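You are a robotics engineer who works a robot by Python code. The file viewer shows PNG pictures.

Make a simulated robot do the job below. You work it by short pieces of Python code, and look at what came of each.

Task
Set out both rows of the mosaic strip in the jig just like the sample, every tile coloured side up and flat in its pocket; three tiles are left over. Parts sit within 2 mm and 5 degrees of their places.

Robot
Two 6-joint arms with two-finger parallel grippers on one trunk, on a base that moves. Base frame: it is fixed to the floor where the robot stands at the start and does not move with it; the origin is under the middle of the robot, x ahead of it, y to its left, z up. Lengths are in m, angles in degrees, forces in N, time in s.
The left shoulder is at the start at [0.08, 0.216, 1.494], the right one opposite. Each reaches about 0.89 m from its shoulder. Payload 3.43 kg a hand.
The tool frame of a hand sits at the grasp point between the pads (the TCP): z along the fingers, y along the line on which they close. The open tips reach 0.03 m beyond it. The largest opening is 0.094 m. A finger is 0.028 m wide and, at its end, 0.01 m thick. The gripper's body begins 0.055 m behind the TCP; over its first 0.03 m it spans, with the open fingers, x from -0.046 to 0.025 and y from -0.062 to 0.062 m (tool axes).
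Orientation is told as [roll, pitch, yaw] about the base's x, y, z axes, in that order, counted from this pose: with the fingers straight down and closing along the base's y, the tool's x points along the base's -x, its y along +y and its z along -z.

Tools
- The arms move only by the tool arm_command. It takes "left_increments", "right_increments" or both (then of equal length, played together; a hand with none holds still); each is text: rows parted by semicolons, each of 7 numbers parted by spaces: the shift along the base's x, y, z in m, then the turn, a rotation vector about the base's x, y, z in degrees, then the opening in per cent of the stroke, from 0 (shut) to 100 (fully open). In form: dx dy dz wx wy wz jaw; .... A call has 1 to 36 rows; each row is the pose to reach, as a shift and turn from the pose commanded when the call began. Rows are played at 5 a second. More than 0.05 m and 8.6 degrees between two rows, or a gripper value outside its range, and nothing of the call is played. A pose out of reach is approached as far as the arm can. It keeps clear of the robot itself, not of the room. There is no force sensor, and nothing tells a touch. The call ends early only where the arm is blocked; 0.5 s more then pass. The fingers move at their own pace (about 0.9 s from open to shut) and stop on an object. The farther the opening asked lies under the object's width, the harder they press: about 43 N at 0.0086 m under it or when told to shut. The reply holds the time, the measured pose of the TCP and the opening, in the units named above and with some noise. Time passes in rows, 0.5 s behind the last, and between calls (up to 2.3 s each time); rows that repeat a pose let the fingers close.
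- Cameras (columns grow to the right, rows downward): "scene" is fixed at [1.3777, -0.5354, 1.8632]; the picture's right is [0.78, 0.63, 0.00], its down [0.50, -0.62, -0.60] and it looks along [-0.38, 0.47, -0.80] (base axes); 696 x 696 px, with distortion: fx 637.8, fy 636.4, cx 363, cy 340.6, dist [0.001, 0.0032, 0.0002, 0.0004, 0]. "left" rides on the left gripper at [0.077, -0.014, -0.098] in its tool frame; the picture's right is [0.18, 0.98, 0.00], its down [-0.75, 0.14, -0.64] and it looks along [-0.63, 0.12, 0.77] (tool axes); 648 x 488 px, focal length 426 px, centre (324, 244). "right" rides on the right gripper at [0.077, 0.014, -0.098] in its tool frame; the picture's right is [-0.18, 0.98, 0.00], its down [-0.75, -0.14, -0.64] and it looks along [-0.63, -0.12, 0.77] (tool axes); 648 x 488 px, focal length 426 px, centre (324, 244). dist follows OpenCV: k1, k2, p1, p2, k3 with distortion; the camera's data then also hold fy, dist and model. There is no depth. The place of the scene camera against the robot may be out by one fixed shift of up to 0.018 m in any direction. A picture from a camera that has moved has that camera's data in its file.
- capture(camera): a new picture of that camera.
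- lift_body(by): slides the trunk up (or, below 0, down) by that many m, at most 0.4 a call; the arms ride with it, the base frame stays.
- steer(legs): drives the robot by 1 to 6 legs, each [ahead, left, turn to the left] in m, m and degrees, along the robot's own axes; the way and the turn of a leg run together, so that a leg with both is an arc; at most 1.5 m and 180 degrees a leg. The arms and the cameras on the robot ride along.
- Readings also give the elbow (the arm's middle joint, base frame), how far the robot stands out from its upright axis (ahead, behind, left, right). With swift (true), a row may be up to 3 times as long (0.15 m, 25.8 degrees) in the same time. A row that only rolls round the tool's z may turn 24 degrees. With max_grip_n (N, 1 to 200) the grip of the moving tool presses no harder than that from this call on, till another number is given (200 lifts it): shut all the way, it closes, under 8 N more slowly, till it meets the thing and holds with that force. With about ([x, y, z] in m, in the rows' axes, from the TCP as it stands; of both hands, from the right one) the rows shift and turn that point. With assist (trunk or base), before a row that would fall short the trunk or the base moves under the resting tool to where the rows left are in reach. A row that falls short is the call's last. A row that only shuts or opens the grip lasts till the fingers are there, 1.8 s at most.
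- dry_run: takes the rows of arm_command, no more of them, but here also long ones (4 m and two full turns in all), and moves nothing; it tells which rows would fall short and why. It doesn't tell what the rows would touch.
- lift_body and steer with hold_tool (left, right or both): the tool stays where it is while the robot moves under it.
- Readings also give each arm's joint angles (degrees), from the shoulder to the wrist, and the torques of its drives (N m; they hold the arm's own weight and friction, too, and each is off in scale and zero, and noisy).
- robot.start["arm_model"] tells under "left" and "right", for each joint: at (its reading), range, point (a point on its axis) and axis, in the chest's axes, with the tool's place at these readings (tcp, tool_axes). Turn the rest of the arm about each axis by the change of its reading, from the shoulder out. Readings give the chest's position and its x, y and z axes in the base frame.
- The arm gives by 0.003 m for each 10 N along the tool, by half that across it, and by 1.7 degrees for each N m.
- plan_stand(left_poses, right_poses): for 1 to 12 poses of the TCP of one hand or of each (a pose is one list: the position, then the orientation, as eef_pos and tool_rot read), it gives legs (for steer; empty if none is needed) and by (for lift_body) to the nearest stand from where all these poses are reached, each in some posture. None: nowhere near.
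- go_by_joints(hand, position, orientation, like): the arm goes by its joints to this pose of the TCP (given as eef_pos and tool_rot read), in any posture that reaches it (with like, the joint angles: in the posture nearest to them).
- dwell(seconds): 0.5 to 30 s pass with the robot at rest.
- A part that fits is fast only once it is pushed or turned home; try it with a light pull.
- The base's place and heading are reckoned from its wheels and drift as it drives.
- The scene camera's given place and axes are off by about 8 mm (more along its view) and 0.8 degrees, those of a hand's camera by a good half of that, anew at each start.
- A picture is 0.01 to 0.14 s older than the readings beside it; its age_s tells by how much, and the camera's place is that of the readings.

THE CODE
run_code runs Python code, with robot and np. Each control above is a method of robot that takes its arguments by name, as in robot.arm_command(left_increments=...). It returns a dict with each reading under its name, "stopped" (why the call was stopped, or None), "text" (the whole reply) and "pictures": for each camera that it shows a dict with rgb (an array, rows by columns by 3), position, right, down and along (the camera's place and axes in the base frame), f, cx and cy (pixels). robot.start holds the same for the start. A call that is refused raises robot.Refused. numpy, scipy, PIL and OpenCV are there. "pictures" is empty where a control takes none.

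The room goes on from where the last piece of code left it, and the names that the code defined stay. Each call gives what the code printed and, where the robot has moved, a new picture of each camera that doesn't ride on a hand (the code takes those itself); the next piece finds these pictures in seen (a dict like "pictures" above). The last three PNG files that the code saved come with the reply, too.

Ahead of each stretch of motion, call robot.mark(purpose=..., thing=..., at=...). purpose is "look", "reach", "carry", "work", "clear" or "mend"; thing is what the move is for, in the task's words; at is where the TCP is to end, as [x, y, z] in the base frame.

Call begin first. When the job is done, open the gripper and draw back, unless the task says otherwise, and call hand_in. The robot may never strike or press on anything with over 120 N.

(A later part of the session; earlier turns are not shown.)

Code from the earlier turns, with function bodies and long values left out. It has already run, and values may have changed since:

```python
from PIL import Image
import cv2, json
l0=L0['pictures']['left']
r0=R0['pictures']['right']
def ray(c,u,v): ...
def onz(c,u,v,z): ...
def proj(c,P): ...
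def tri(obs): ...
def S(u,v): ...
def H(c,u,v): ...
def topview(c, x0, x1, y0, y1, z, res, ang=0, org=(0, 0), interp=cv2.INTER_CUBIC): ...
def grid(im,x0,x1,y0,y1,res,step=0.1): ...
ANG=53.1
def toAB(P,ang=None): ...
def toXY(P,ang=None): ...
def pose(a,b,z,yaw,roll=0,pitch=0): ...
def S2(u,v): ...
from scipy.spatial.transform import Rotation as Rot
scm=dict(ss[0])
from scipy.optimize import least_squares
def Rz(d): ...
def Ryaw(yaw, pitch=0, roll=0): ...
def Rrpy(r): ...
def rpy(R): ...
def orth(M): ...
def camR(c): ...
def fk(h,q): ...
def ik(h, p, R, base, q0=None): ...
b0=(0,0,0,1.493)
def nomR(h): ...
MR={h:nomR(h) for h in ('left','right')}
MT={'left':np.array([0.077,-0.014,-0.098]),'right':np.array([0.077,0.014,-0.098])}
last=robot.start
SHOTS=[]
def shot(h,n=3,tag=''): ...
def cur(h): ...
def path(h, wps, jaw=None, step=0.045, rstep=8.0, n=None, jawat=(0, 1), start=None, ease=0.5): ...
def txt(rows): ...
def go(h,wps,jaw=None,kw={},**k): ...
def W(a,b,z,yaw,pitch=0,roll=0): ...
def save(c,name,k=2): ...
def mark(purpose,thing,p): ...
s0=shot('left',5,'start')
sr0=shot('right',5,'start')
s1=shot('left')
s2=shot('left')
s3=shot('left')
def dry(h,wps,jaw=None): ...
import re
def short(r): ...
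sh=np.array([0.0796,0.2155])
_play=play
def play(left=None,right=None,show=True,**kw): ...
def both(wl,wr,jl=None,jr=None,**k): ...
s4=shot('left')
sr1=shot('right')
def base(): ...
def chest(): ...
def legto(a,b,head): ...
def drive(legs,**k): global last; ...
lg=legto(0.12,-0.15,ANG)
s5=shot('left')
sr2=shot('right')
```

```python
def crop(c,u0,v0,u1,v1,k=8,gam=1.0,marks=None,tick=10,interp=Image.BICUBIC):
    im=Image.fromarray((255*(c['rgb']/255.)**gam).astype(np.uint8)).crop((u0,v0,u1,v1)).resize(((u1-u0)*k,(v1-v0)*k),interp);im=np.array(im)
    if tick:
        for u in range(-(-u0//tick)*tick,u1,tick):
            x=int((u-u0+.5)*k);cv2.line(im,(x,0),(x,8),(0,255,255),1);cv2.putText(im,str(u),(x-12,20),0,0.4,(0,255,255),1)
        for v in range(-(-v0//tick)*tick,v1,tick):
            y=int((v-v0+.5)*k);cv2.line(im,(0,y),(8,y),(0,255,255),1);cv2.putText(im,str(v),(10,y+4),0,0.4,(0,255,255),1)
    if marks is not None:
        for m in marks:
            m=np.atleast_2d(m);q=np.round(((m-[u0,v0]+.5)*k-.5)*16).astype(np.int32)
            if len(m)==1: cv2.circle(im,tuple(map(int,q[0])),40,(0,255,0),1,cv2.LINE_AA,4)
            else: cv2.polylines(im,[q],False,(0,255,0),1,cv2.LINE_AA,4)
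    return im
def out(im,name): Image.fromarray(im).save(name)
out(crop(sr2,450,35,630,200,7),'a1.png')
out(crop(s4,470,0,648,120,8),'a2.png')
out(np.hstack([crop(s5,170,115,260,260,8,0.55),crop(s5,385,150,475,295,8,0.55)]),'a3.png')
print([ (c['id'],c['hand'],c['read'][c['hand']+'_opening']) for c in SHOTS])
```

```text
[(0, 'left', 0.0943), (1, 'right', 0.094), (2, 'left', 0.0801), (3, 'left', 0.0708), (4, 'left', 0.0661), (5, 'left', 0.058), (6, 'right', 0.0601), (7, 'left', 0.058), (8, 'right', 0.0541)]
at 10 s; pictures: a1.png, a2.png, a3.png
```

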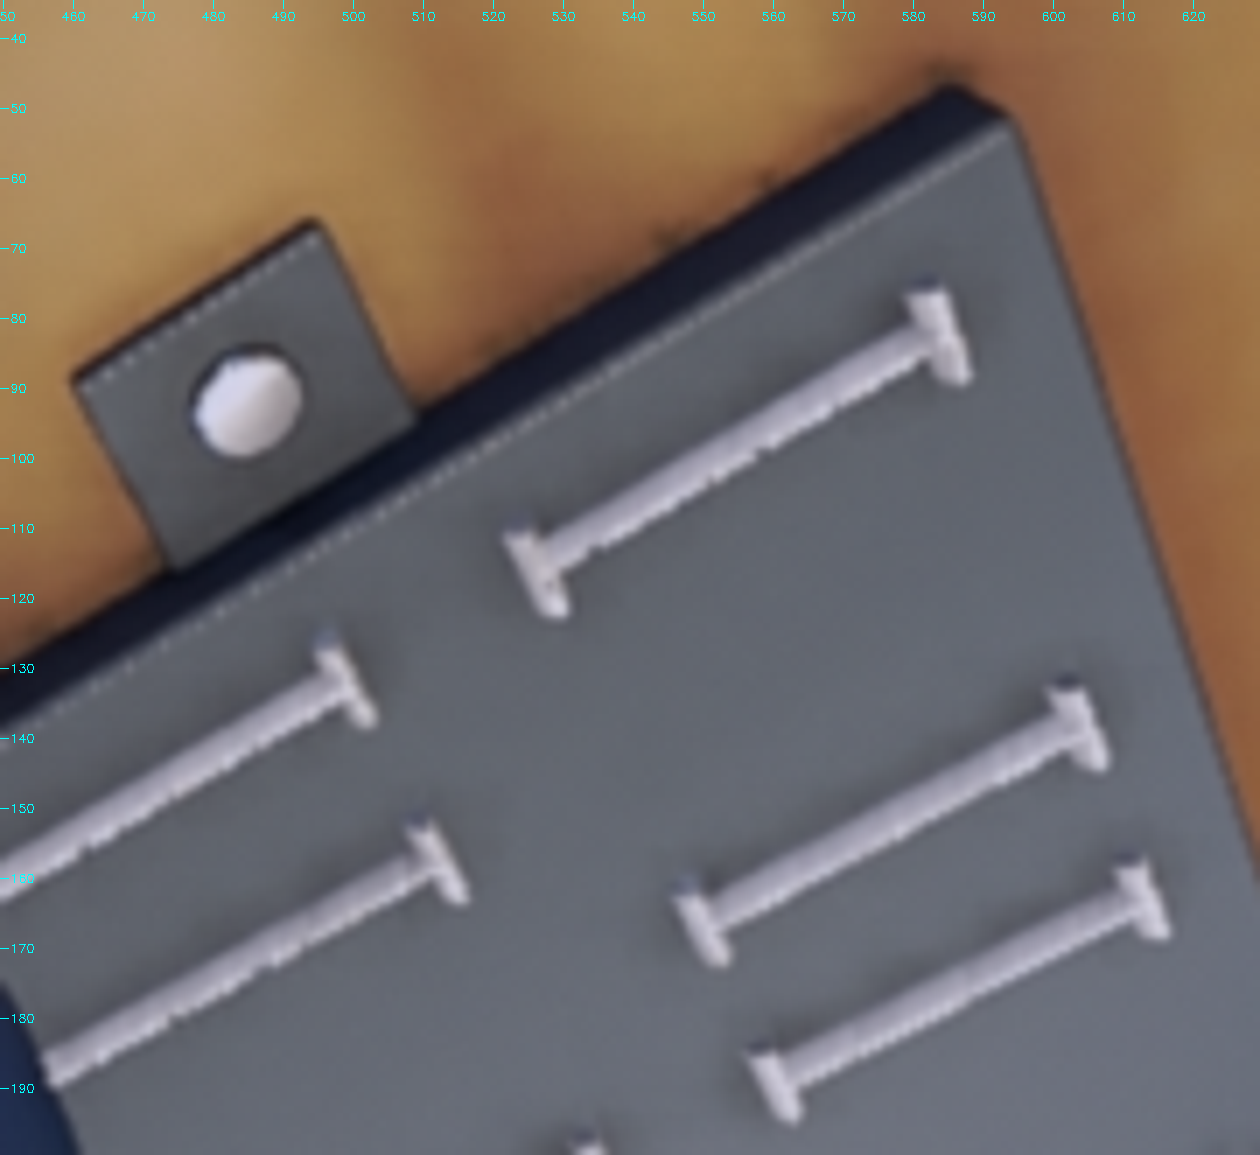

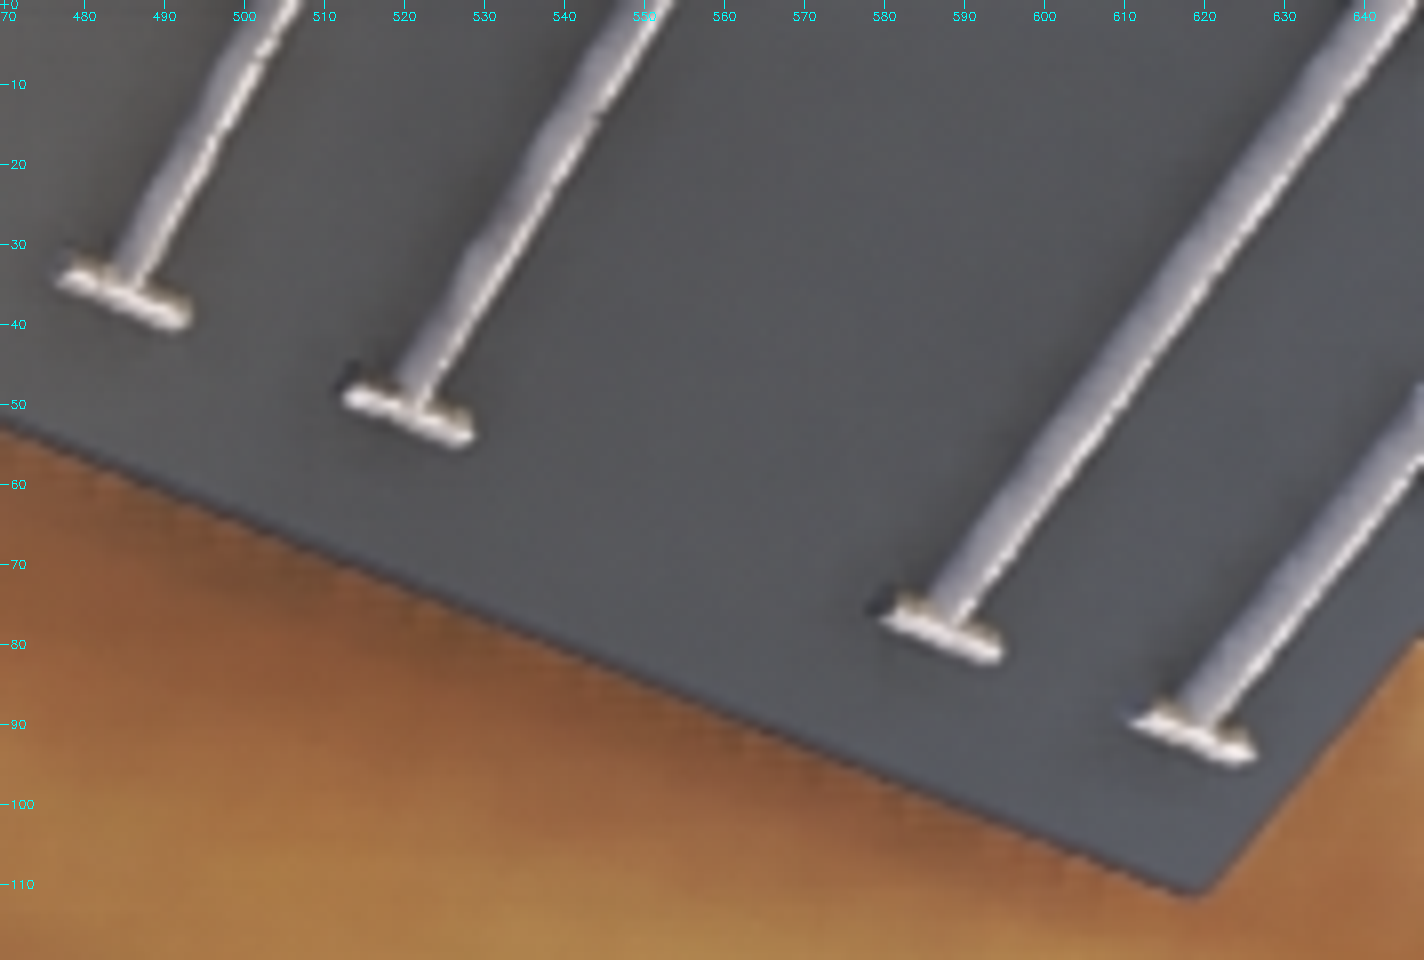

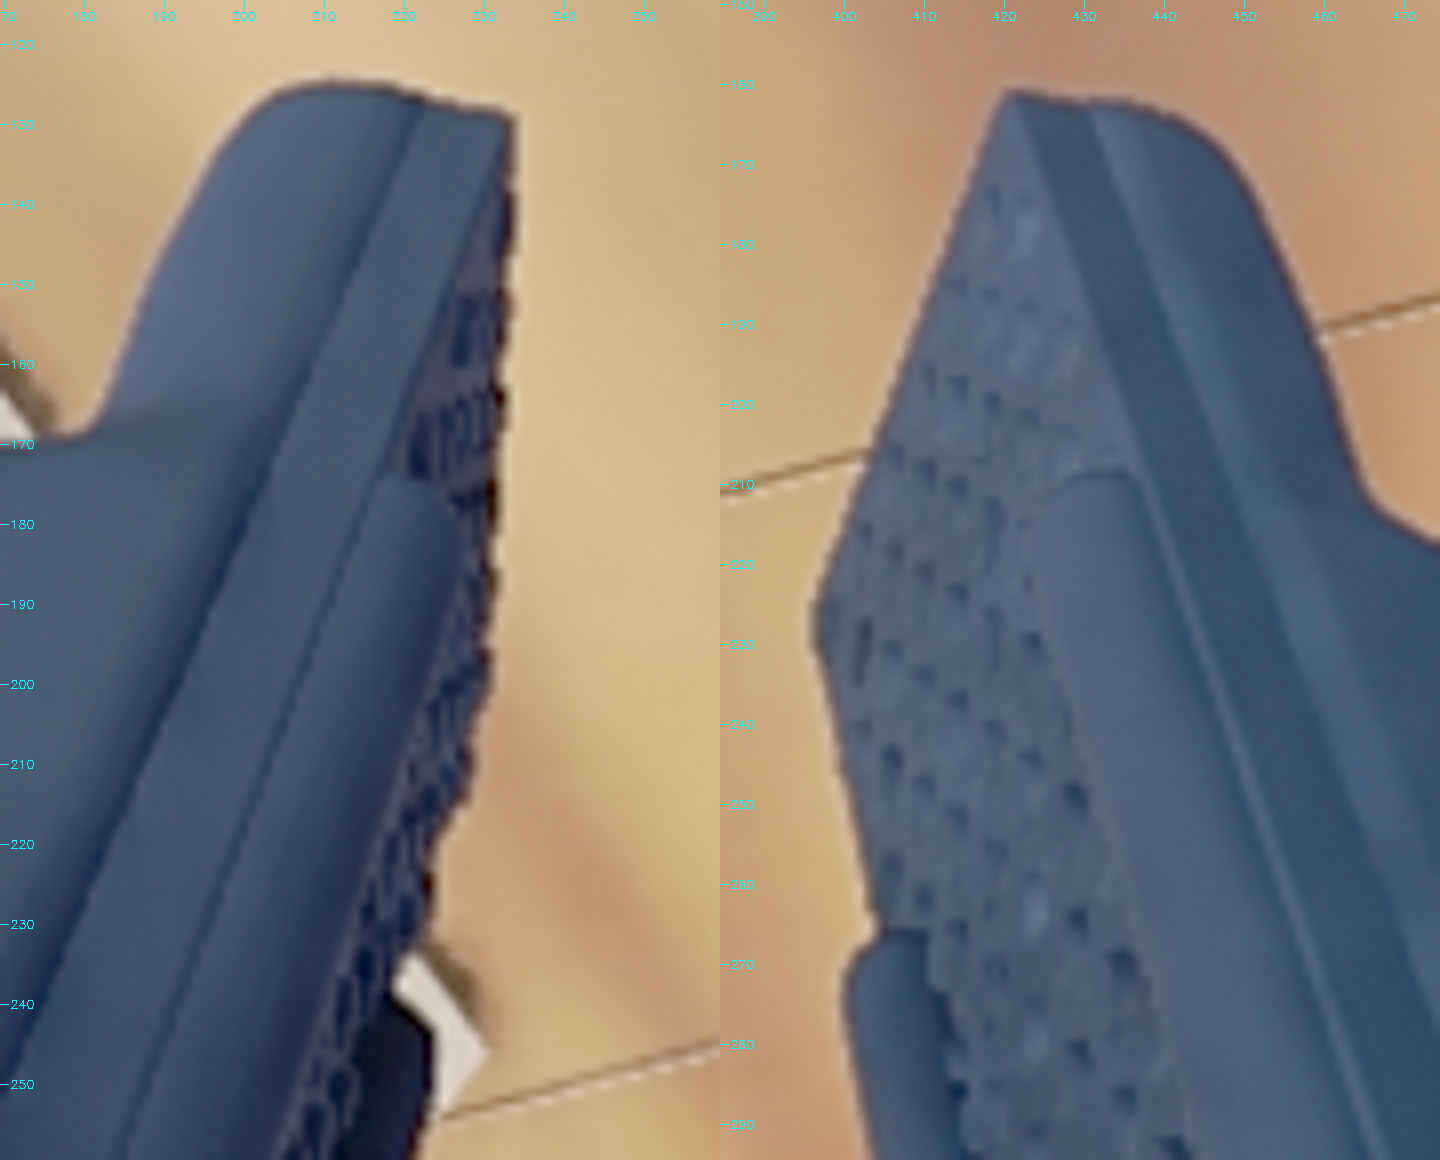

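```python
ims=[]
for c in (s1,s2,s4,sr2):
    im=topview(c,0.39,0.55,-0.22,0.20,0.8355,0.0003,ANG)
    ims.append(grid(im,0.39,0.55,-0.22,0.20,0.0003,0.02))
out(np.vstack(ims[:2]),'a1.png');out(np.vstack(ims[2:]),'a2.png')
out(grid(topview(scm,0.39,0.55,-0.22,0.20,0.8355,0.0003,ANG),0.39,0.55,-0.22,0.20,0.0003,0.02),'a3.png')
```

```text
at 10 s; pictures: a1.png, a2.png, a3.png
```

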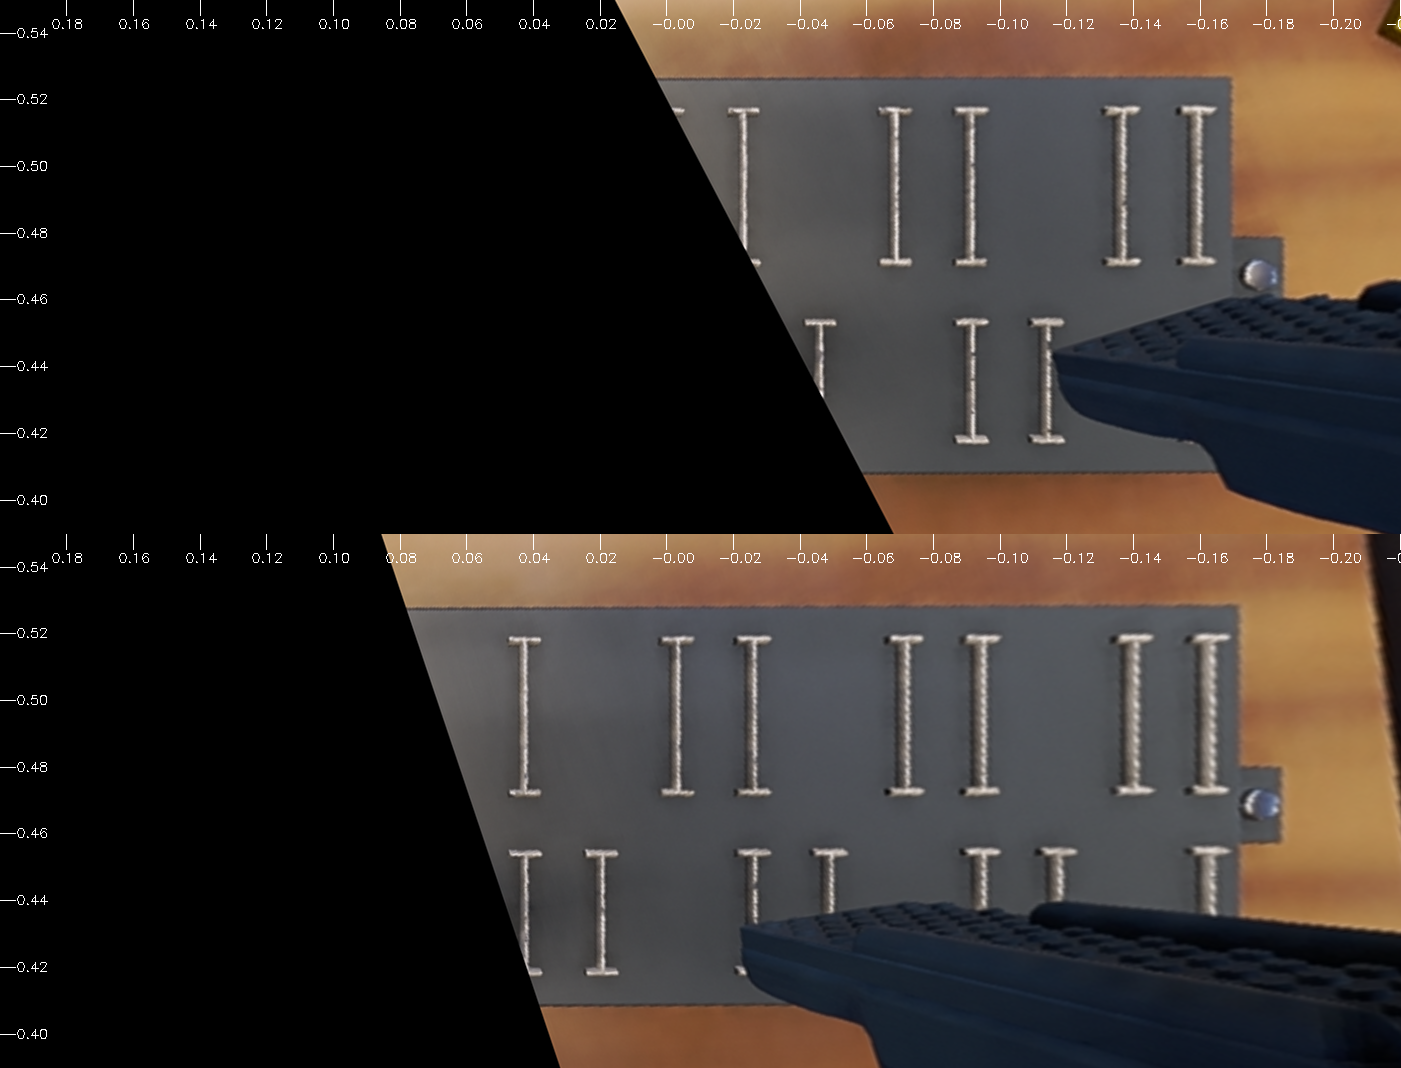

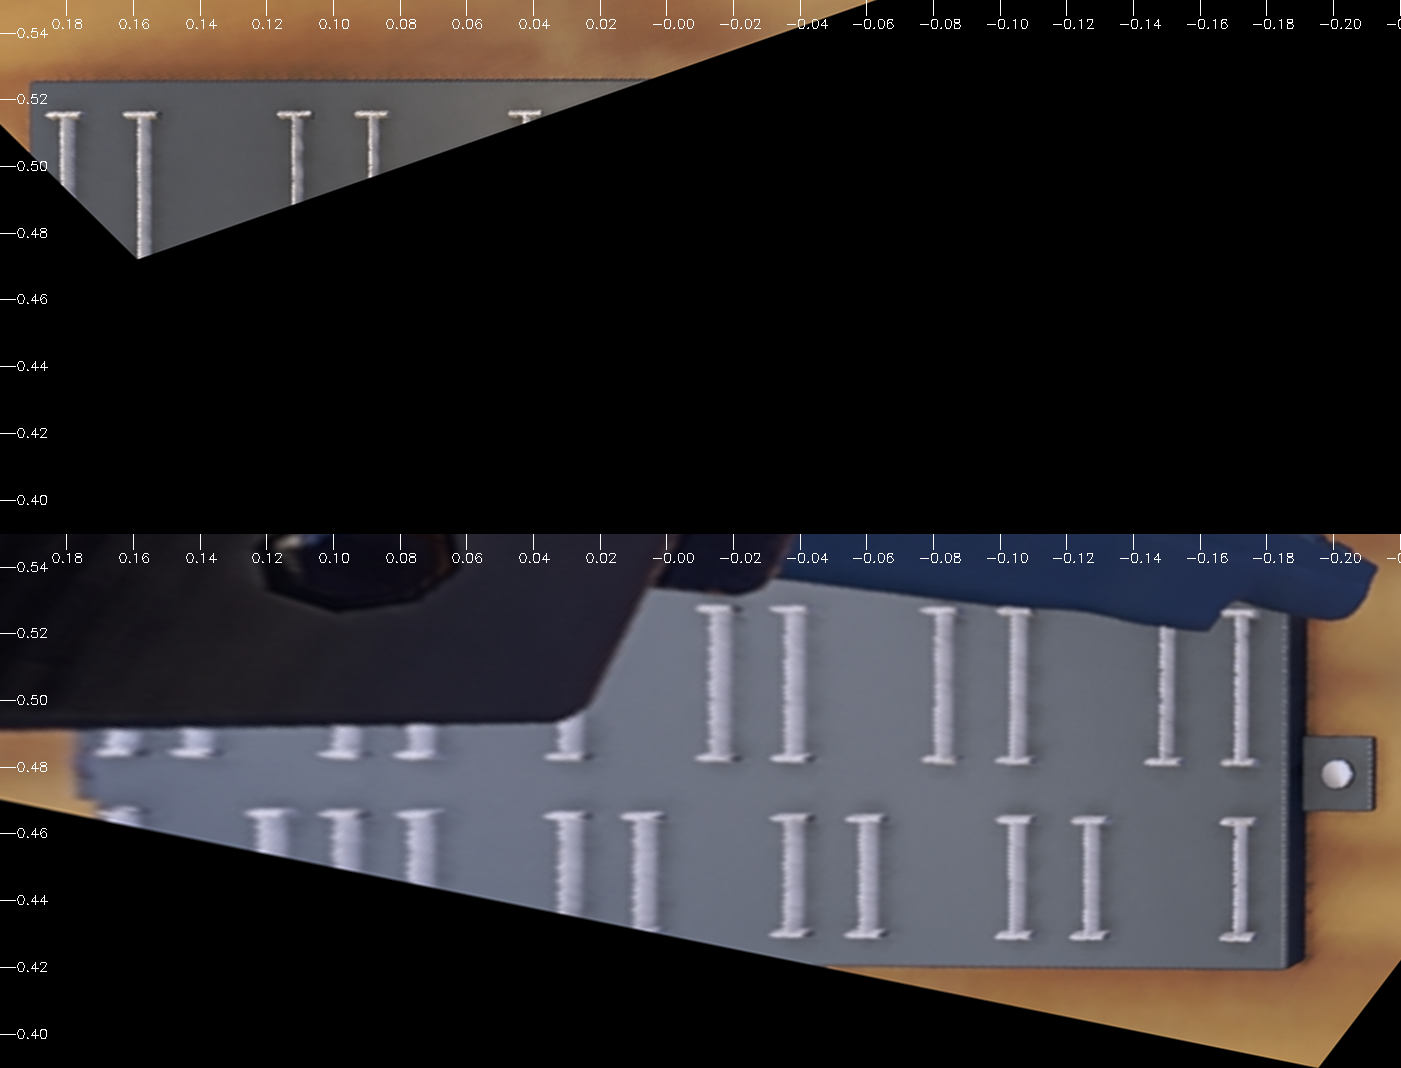

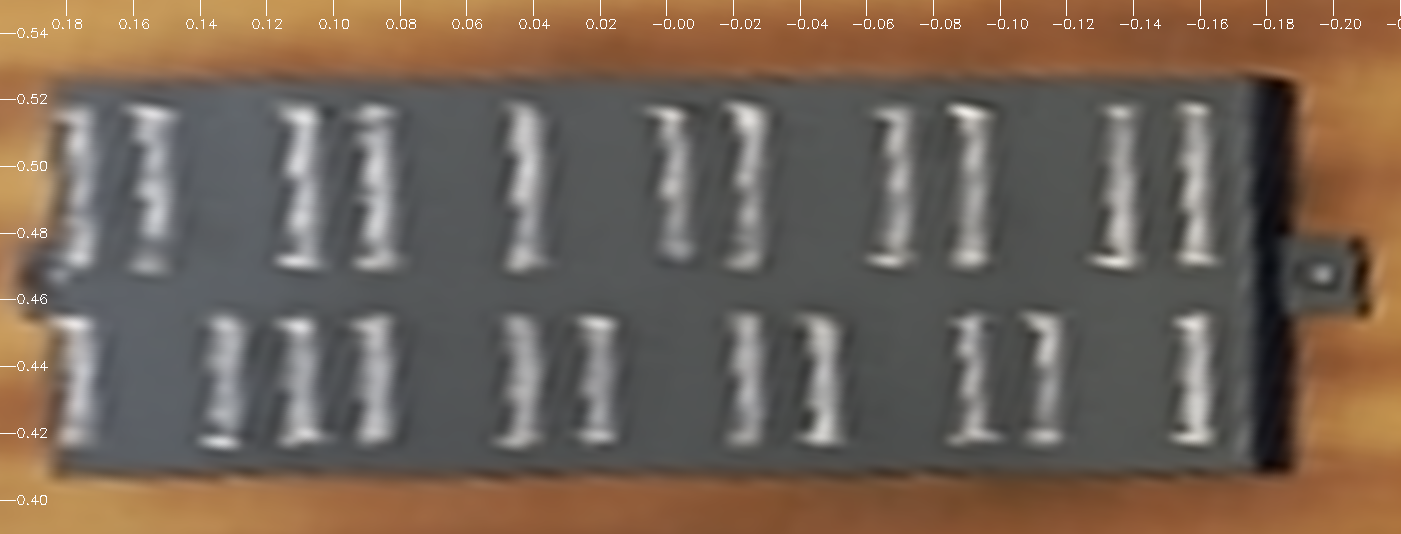

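```python
def toolcam(h):
    R=MR[h];return dict(position=MT[h],right=R[:,0],down=R[:,1],along=R[:,2],f=l0['f'] if h=='left' else r0['f'],cx=324.,cy=244.)
print(l0['f'],r0['f'])
def fing(c):
    h=c['hand'];o=c['read'][h+'_opening'];tc=toolcam(h);ims=[]
    for sy in (-1,1):
        for sx in (1,-1):
            uv=proj(tc,[sx*0.014,sy*o/2,0.03]);u,v=int(uv[0]),int(uv[1])
            ims.append(crop(c,u-20,v-20,u+20,v+20,9,0.6,marks=[uv]))
    return np.hstack(ims)
out(np.vstack([fing(c) for c in (s0,s1,s3)]),'a1.png')
out(np.vstack([fing(c) for c in (s5,sr0,sr2)]),'a2.png')
```

```text
425.9 425.9
at 10 s; pictures: a1.png, a2.png
```

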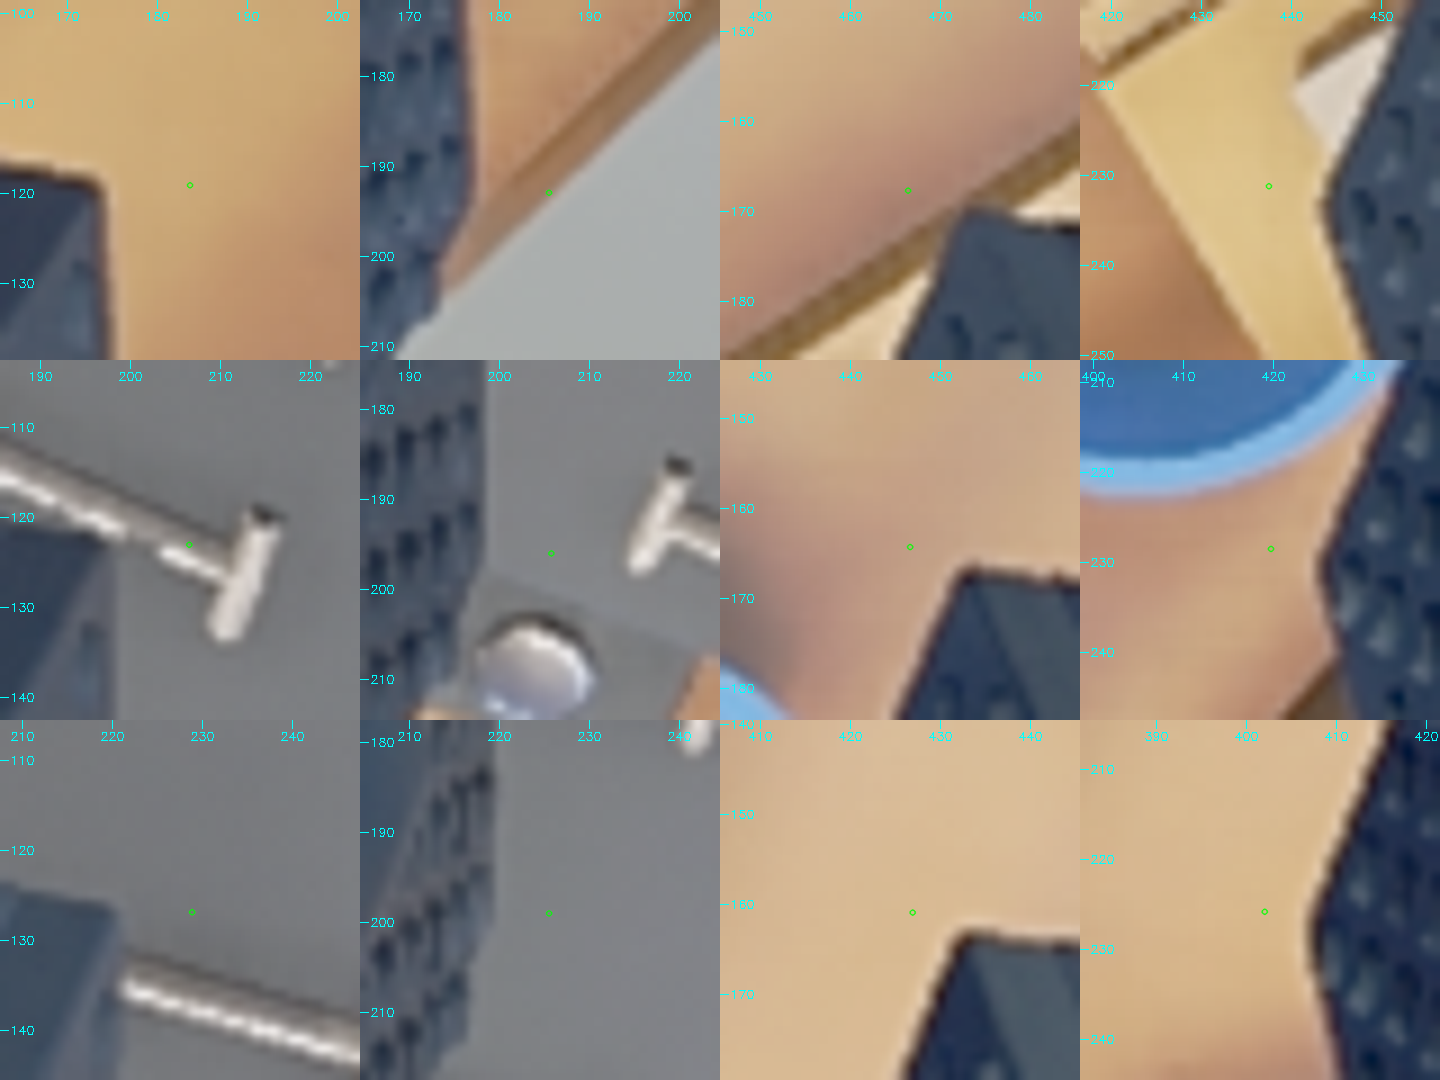

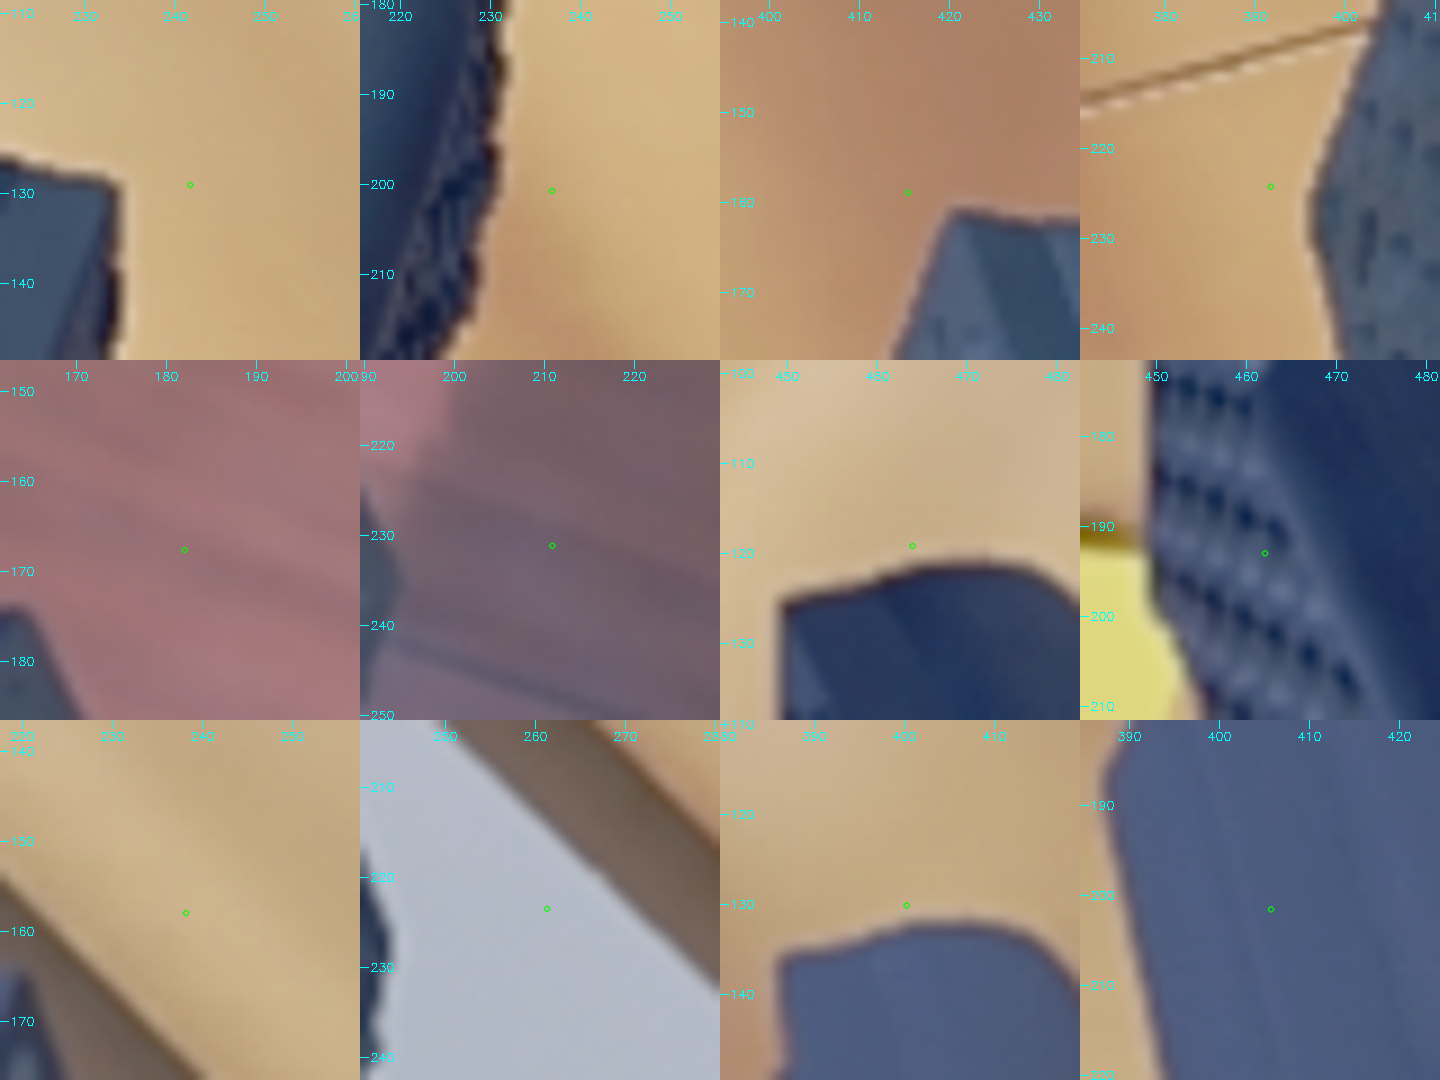

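```python
from scipy.ndimage import map_coordinates, gaussian_filter, gaussian_filter1d
FOBS=[('left',0.0943,-1,1,173.7,118.7),('left',0.0943,-1,-1,177.5,194.5),('left',0.0943,1,1,472.3,169.3),('left',0.0943,1,-1,443.3,233.8),
('left',0.0801,-1,1,198.6,122.7),('left',0.0801,-1,-1,198.7,198),('left',0.0801,1,1,452,166.3),('left',0.0801,1,-1,424.6,230.7),
('left',0.0661,-1,1,220.6,126.3),('left',0.0661,1,1,431.7,162.9),('left',0.0661,1,-1,406.8,228.2),
('left',0.058,-1,1,233.9,128.6),('left',0.058,1,1,420,160.6),('left',0.058,1,-1,396,226.6),
('right',0.094,-1,1,164.7,173.9),('right',0.094,-1,-1,194.2,235.3),('right',0.094,1,1,449.1,125.1),('right',0.094,1,-1,449.2,197.5),
('right',0.0541,-1,1,220,164.1),('right',0.0541,-1,-1,243.5,227.8),('right',0.0541,1,1,385.8,135.7)]
RIB={'U':[0,1,3,4,6,8,9,11,12,14,15],'L':[0,2,3,4,6,7,9,10,12,13,15]}
# jig frame: origin mid-length, between the rows; axes like a,b.  z0 = rib mid-height
PAR=dict(HEl=np.zeros(6),HEr=np.zeros(6),fw=np.array([0.0135,0.001]),jig=np.array([0.0226,0.009,0.0542,-0.009,-0.0440,0.0005]),
         J0=np.array([0.4625,0.009,0.8355,0,0,0]),J1=np.array([0.4735,-0.003,0.8355,0,0,0]))
for c in SHOTS: c['stand']=0 if c['id']<=6 else 1; c['dv']=np.zeros(6)
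def rv(v): return Rot.from_rotvec(v).as_matrix()
def tcam(h,P=None):
    P=P or PAR;e=P['HE'+h[0]];return MT[h]+e[:3],rv(e[3:])@MR[h]
def mkcam(p,R,rgb=None): return dict(position=p,right=R[:,0],down=R[:,1],along=R[:,2],f=425.9,cx=323.5,cy=243.5,rgb=rgb)
def toolpose(c,dv=None):
    dv=c['dv'] if dv is None else dv
    return c['pt']+dv[:3],rv(dv[3:])@c['Rt']
def cal(c,P=None,dv=None):
    t,R=tcam(c['hand'],P);p,Rt=toolpose(c,dv);return mkcam(p+Rt@t,Rt@R,c['rgb'])
def jigpose(st,P=None):
    J=(P or PAR)['J%d'%st];return toXY(J[:3]),Rz(ANG)@rv(J[3:])
def jcam(c,P=None,dv=None):
    t,R=tcam(c['hand'],P);p,Rt=toolpose(c,dv);o,Rj=jigpose(c['stand'],P)
    return mkcam(Rj.T@(p+Rt@t-o),Rj.T@Rt@R,c['rgb'])
def ribb(k,P=None): return (7.5-k)*(P or PAR)['jig'][0]
def bars(row,P=None):
    j=(P or PAR)['jig'];return (j[1],j[2]) if row=='U' else (j[4],j[3])
def handmask(c):
    h=c['hand'];t,R=tcam(h);tc=mkcam(t,R);o=c['read'][h+'_opening']/2;m=np.zeros((488,648),np.uint8)
    def box(x0,x1,y0,y1,z0,z1):
        q=proj(tc,np.array([[x,y,z] for x in(x0,x1) for y in(y0,y1) for z in(z0,z1)]))
        cv2.fillConvexPoly(m,cv2.convexHull(np.round(q).astype(np.int32)),1)
    for s in(-1,1):
        box(-.014,.014,s*(o-.001),s*(o+.012),-.055,.0305);box(-.014,.014,s*(o-.001),s*(o+.020),-.055,.008)
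    pts=np.array([[0,308],[648,378],[648,488],[0,488]]) if h=='left' else np.array([[0,368],[580,300],[648,420],[648,488],[0,488]])
    cv2.fillConvexPoly(m,pts.astype(np.int32),1)
    return cv2.dilate(m,np.ones((7,7),np.uint8))>0
def samp(img,uv): return map_coordinates(img,[uv[...,1],uv[...,0]],order=1,mode='nearest')
def free(m,uv):
    u=np.round(uv[...,0]).astype(int);v=np.round(uv[...,1]).astype(int)
    if u.min()<2 or v.min()<2 or u.max()>645 or v.max()>485: return False
    return not m[v,u].any()
def ribobs(c,win=0.004,excl=None):
    cam=jcam(c);g=c['rgb'].astype(float).mean(2);m=handmask(c)
    if excl is not None: m=m|excl
    obs=[];t=np.arange(-win,win+1e-9,0.0001);C=cam['position']
    def meas(ctr,along,across,half,z):
        s=np.linspace(-half,half,15);Pn=ctr+s[:,None,None]*along+t[None,:,None]*across;Pn[...,2]=z
        if ((Pn[0,0]-C)@cam['along'])<0.02: return None
        uv=proj(cam,Pn)
        if not free(m,uv): return None
        pr=gaussian_filter1d(samp(g,uv).mean(0),1);bg=max(pr[:4].mean(),pr[-4:].mean());i=pr.argmax()
        if pr[i]-bg<25: return None
        th=bg+0.35*(pr[i]-bg);l=i;r=i
        while l>0 and pr[l]>th:l-=1
        while r<len(t)-1 and pr[r]>th:r+=1
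        if l==0 or r==len(t)-1: return None
        tl=np.interp(th,pr[l:l+2],t[l:l+2]);tr=np.interp(th,pr[r-1:r+1][::-1],t[r-1:r+1][::-1])
        q=ctr+across*(tl+tr)/2;q[2]=z
        return proj(cam,q),tr-tl
    A=np.array([1.,0,0]);B=np.array([0,1.,0])
    for row in 'UL':
        a0,a1=bars(row)
        for k in RIB[row]:
            b=ribb(k)
            inc=np.degrees(np.arctan2(np.hypot(C[0]-a0,C[1]-b),C[2]))
            if inc>58: continue
            for f in (0.28,0.72):
                r=meas(np.array([a0+(a1-a0)*f,b,0]),A,B,(a1-a0)*0.16,0)
                if r: obs.append(('s',row,k,f,r[0],r[1]))
            for e,a in enumerate((a0,a1)):
                rs=[meas(np.array([a,b+s*0.0028,0]),B,A,0.0008,PAR['jig'][5]) for s in(-1,1)]
                if all(rs): obs.append(('b',row,k,e,(rs[0][0]+rs[1][0])/2,(rs[0][1]+rs[1][1])/2))
    c['rib']=obs;return obs
def rays(cam,uv):
    uv=np.asarray(uv,float);return cam['along']+((uv[...,:1]-cam['cx'])*cam['right']+(uv[...,1:]-cam['cy'])*cam['down'])/cam['f']
def ribres(c,P=None,dv=None):
    P=P or PAR;o=c.get('rib',[])
    if not o: return np.zeros(0)
    cam=jcam(c,P,dv);d=rays(cam,[x[4] for x in o]);st=np.array([x[0]=='s' for x in o]);z=np.where(st,0,P['jig'][5])
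    s=(z-cam['position'][2])/d[:,2];Q=cam['position']+d*s[:,None]
    e=np.where(st,Q[:,1]-np.array([ribb(x[2],P) for x in o]),Q[:,0]-np.array([bars(x[1],P)[int(x[3])] if x[0]=='b' else 0 for x in o]))
    return e/(s/425.9)   # px
SIG=[0.0003,np.radians(0.05)]
def BA(keys,views,verbose=True,extra=None):
    sz=[len(PAR[k]) for k in keys];x0=np.r_[np.concatenate([PAR[k] for k in keys]),np.concatenate([c['dv'] for c in views])]
    def un(x):
        P=dict(PAR);i=0
        for k,n in zip(keys,sz): P[k]=x[i:i+n];i+=n
        return P,x[i:].reshape(-1,6)
    def fres(P):
        r=[]
        for h,o,sy,sx,u,v in FOBS:
            r.append((proj(mkcam(*tcam(h,P)),[sx*P['fw'][0],sy*(o/2+P['fw'][1]),0.03])-[u,v])/(0.5 if sx>0 else 0.9))
        return np.concatenate(r)
    def f(x):
        P,dv=un(x);r=[fres(P)]
        for c,d in zip(views,dv): r+= [ribres(c,P,d)/0.35,d[:3]/SIG[0],d[3:]/SIG[1]]
        for h in 'lr': r+=[P['HE'+h][:3]/0.004,P['HE'+h][3:]/np.radians(0.5)]
        r+=[[(P['jig'][1]+P['jig'][3])/1e-5,(P['jig'][5]-0.0005)/0.0005,(P['fw'][0]-0.0135)/0.001]]
        for k in keys:
            if k[0]=='J': r+=[P[k][3:5]/np.radians(0.06),[(P[k][2]-P['J0'][2])/0.0007]]
        if extra: r+=[extra(P,dict(zip([c['id'] for c in views],dv)))]
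        return np.concatenate(r)
    s=least_squares(f,x0,loss='soft_l1',f_scale=2,x_scale=1e-3);P,dv=un(s.x);PAR.update({k:P[k].copy() for k in keys})
    sd=np.sqrt(np.diag(np.linalg.pinv(s.jac.T@s.jac)));Ps,_=un(sd)
    for c,d in zip(views,dv): c['dv']=d.copy()
    if verbose:
        for k in keys: print(k,(PAR[k]*1e3).round(2),'+-',(Ps[k]*1e3).round(2))
        print('finger rms',fres(PAR).std().round(2))
        for c in views: print(c['id'],c['hand'],len(c.get('rib',[])),'rms px',np.sqrt((ribres(c)**2).mean()).round(2) if c.get('rib') else None,(c['dv']*1e3).round(2))
V=[s1,s2,s3,s4,sr2]
for it in range(3):
    for c in V: ribobs(c,0.006 if it==0 else 0.004)
    BA(['HEl','HEr','fw','jig','J0','J1'],V,it==2)
def showribs(c,k=2):
    cam=jcam(c);mk=[]
    for row in 'UL':
        a0,a1=bars(row)
        for kk in RIB[row]:
            b=ribb(kk)
            if (np.array([a0,b,0])-cam['position'])@cam['along']<0.03: continue
            mk+=[proj(cam,[[a0,b,0],[a1,b,0]])]+[proj(cam,[[a,b-.0045,0],[a,b+.0045,0]]) for a in(a0,a1)]
    cc=dict(c);cc['rgb']=c['rgb'].copy();cc['rgb'][handmask(c),0]=120
    return crop(cc,0,0,648,400,k,marks=[m for m in mk if np.abs(m).max()<2000],tick=50)
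out(showribs(s2),'a1.png');out(showribs(sr2),'a2.png')
```

```text
HEl [-1.24  0.76  4.45  0.3  -3.77  2.11] +- [0.43 0.39 0.5  2.22 2.   1.77]
HEr [ 0.96  4.74 -0.02 -4.86  1.58 -2.42] +- [0.45 0.46 0.6  2.48 2.54 2.32]
fw [13.86  1.06] +- [0.09 0.16]
jig [ 22.07   8.76  52.79  -8.76 -42.85   0.43] +- [0.12 0.06 0.29 0.06 0.25 0.5 ]
J0 [464.2    9.03 840.22   0.69  -0.15   1.47] +- [0.31 0.39 1.14 1.06 1.02 1.85]
J1 [467.77  -7.11 840.02   0.05  -0.07  -6.12] +- [0.94 1.68 1.32 1.02 1.04 2.6 ]
finger rms 0.58
2 left 24 rms px 0.1 [ 0.4   0.04  0.46 -0.16 -0.72  0.3 ]
3 left 40 rms px 0.14 [ 0.22 -0.48 -0.4  -0.32  0.18 -0.77]
4 left 39 rms px 0.1 [-0.25  0.72 -0.09  0.41  0.04 -0.02]
5 left 6 rms px 0.15 [-0.36 -0.13  0.02 -0.2   0.38  0.25]
8 right 35 rms px 0.08 [ 0.    0.    0.04 -0.03  0.08 -0.  ]
at 10 s; pictures: a1.png, a2.png
```

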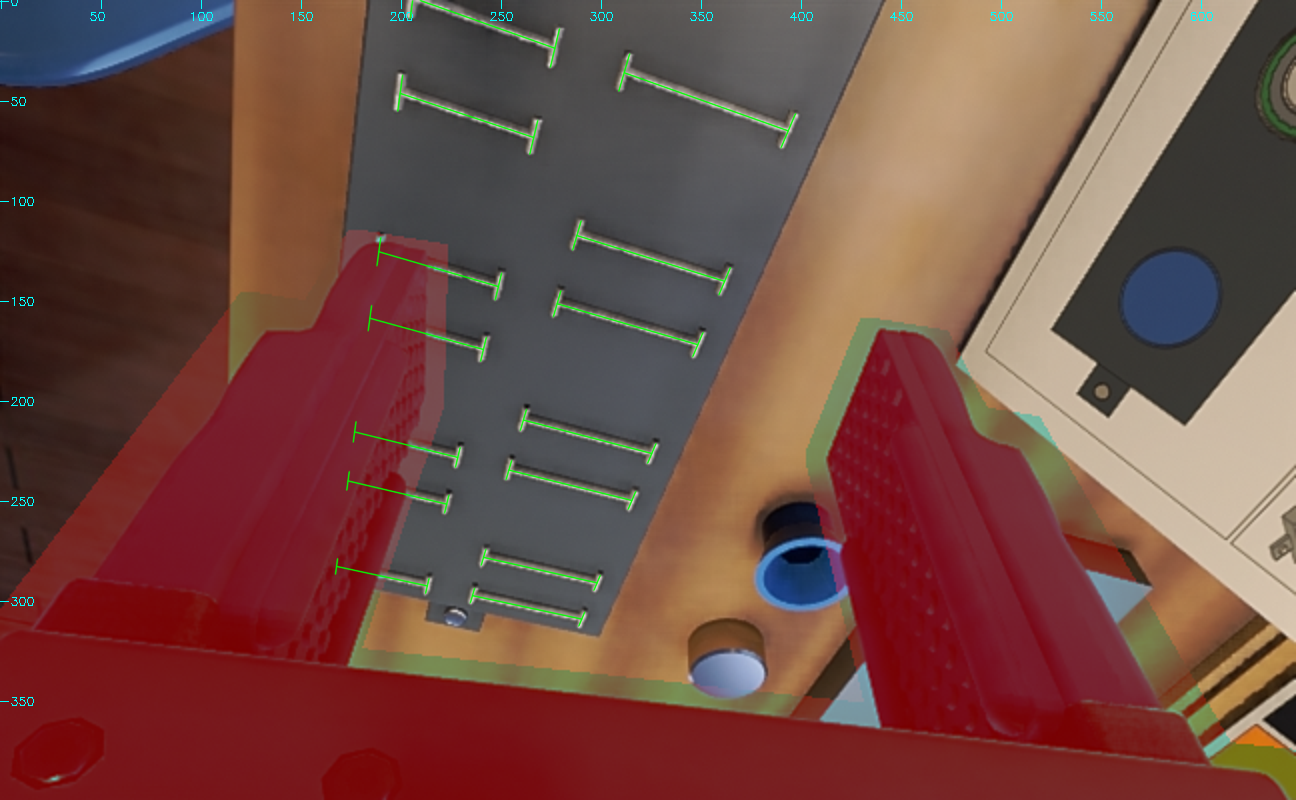

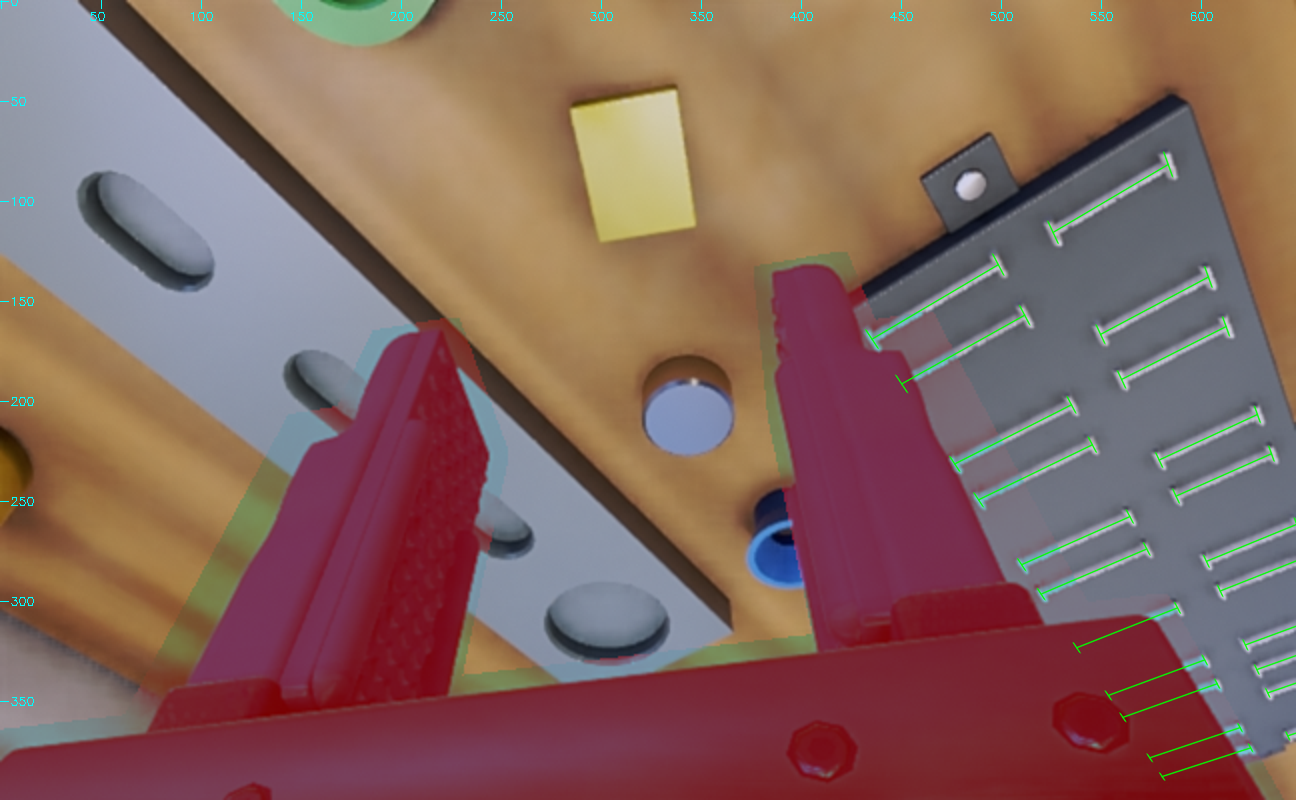

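```python
out(np.hstack([crop(s0,95,25,185,105,8),crop(s1,230,255,310,335,8)]),'a1.png')
out(np.hstack([crop(s5,300,45,390,125,8),crop(sr2,275,40,360,120,8)]),'a2.png')
out(np.hstack([crop(sr0,500,100,580,165,8),crop(s0,0,15,80,80,8)]),'a3.png')
```

```text
at 10 s; pictures: a1.png, a2.png, a3.png
```

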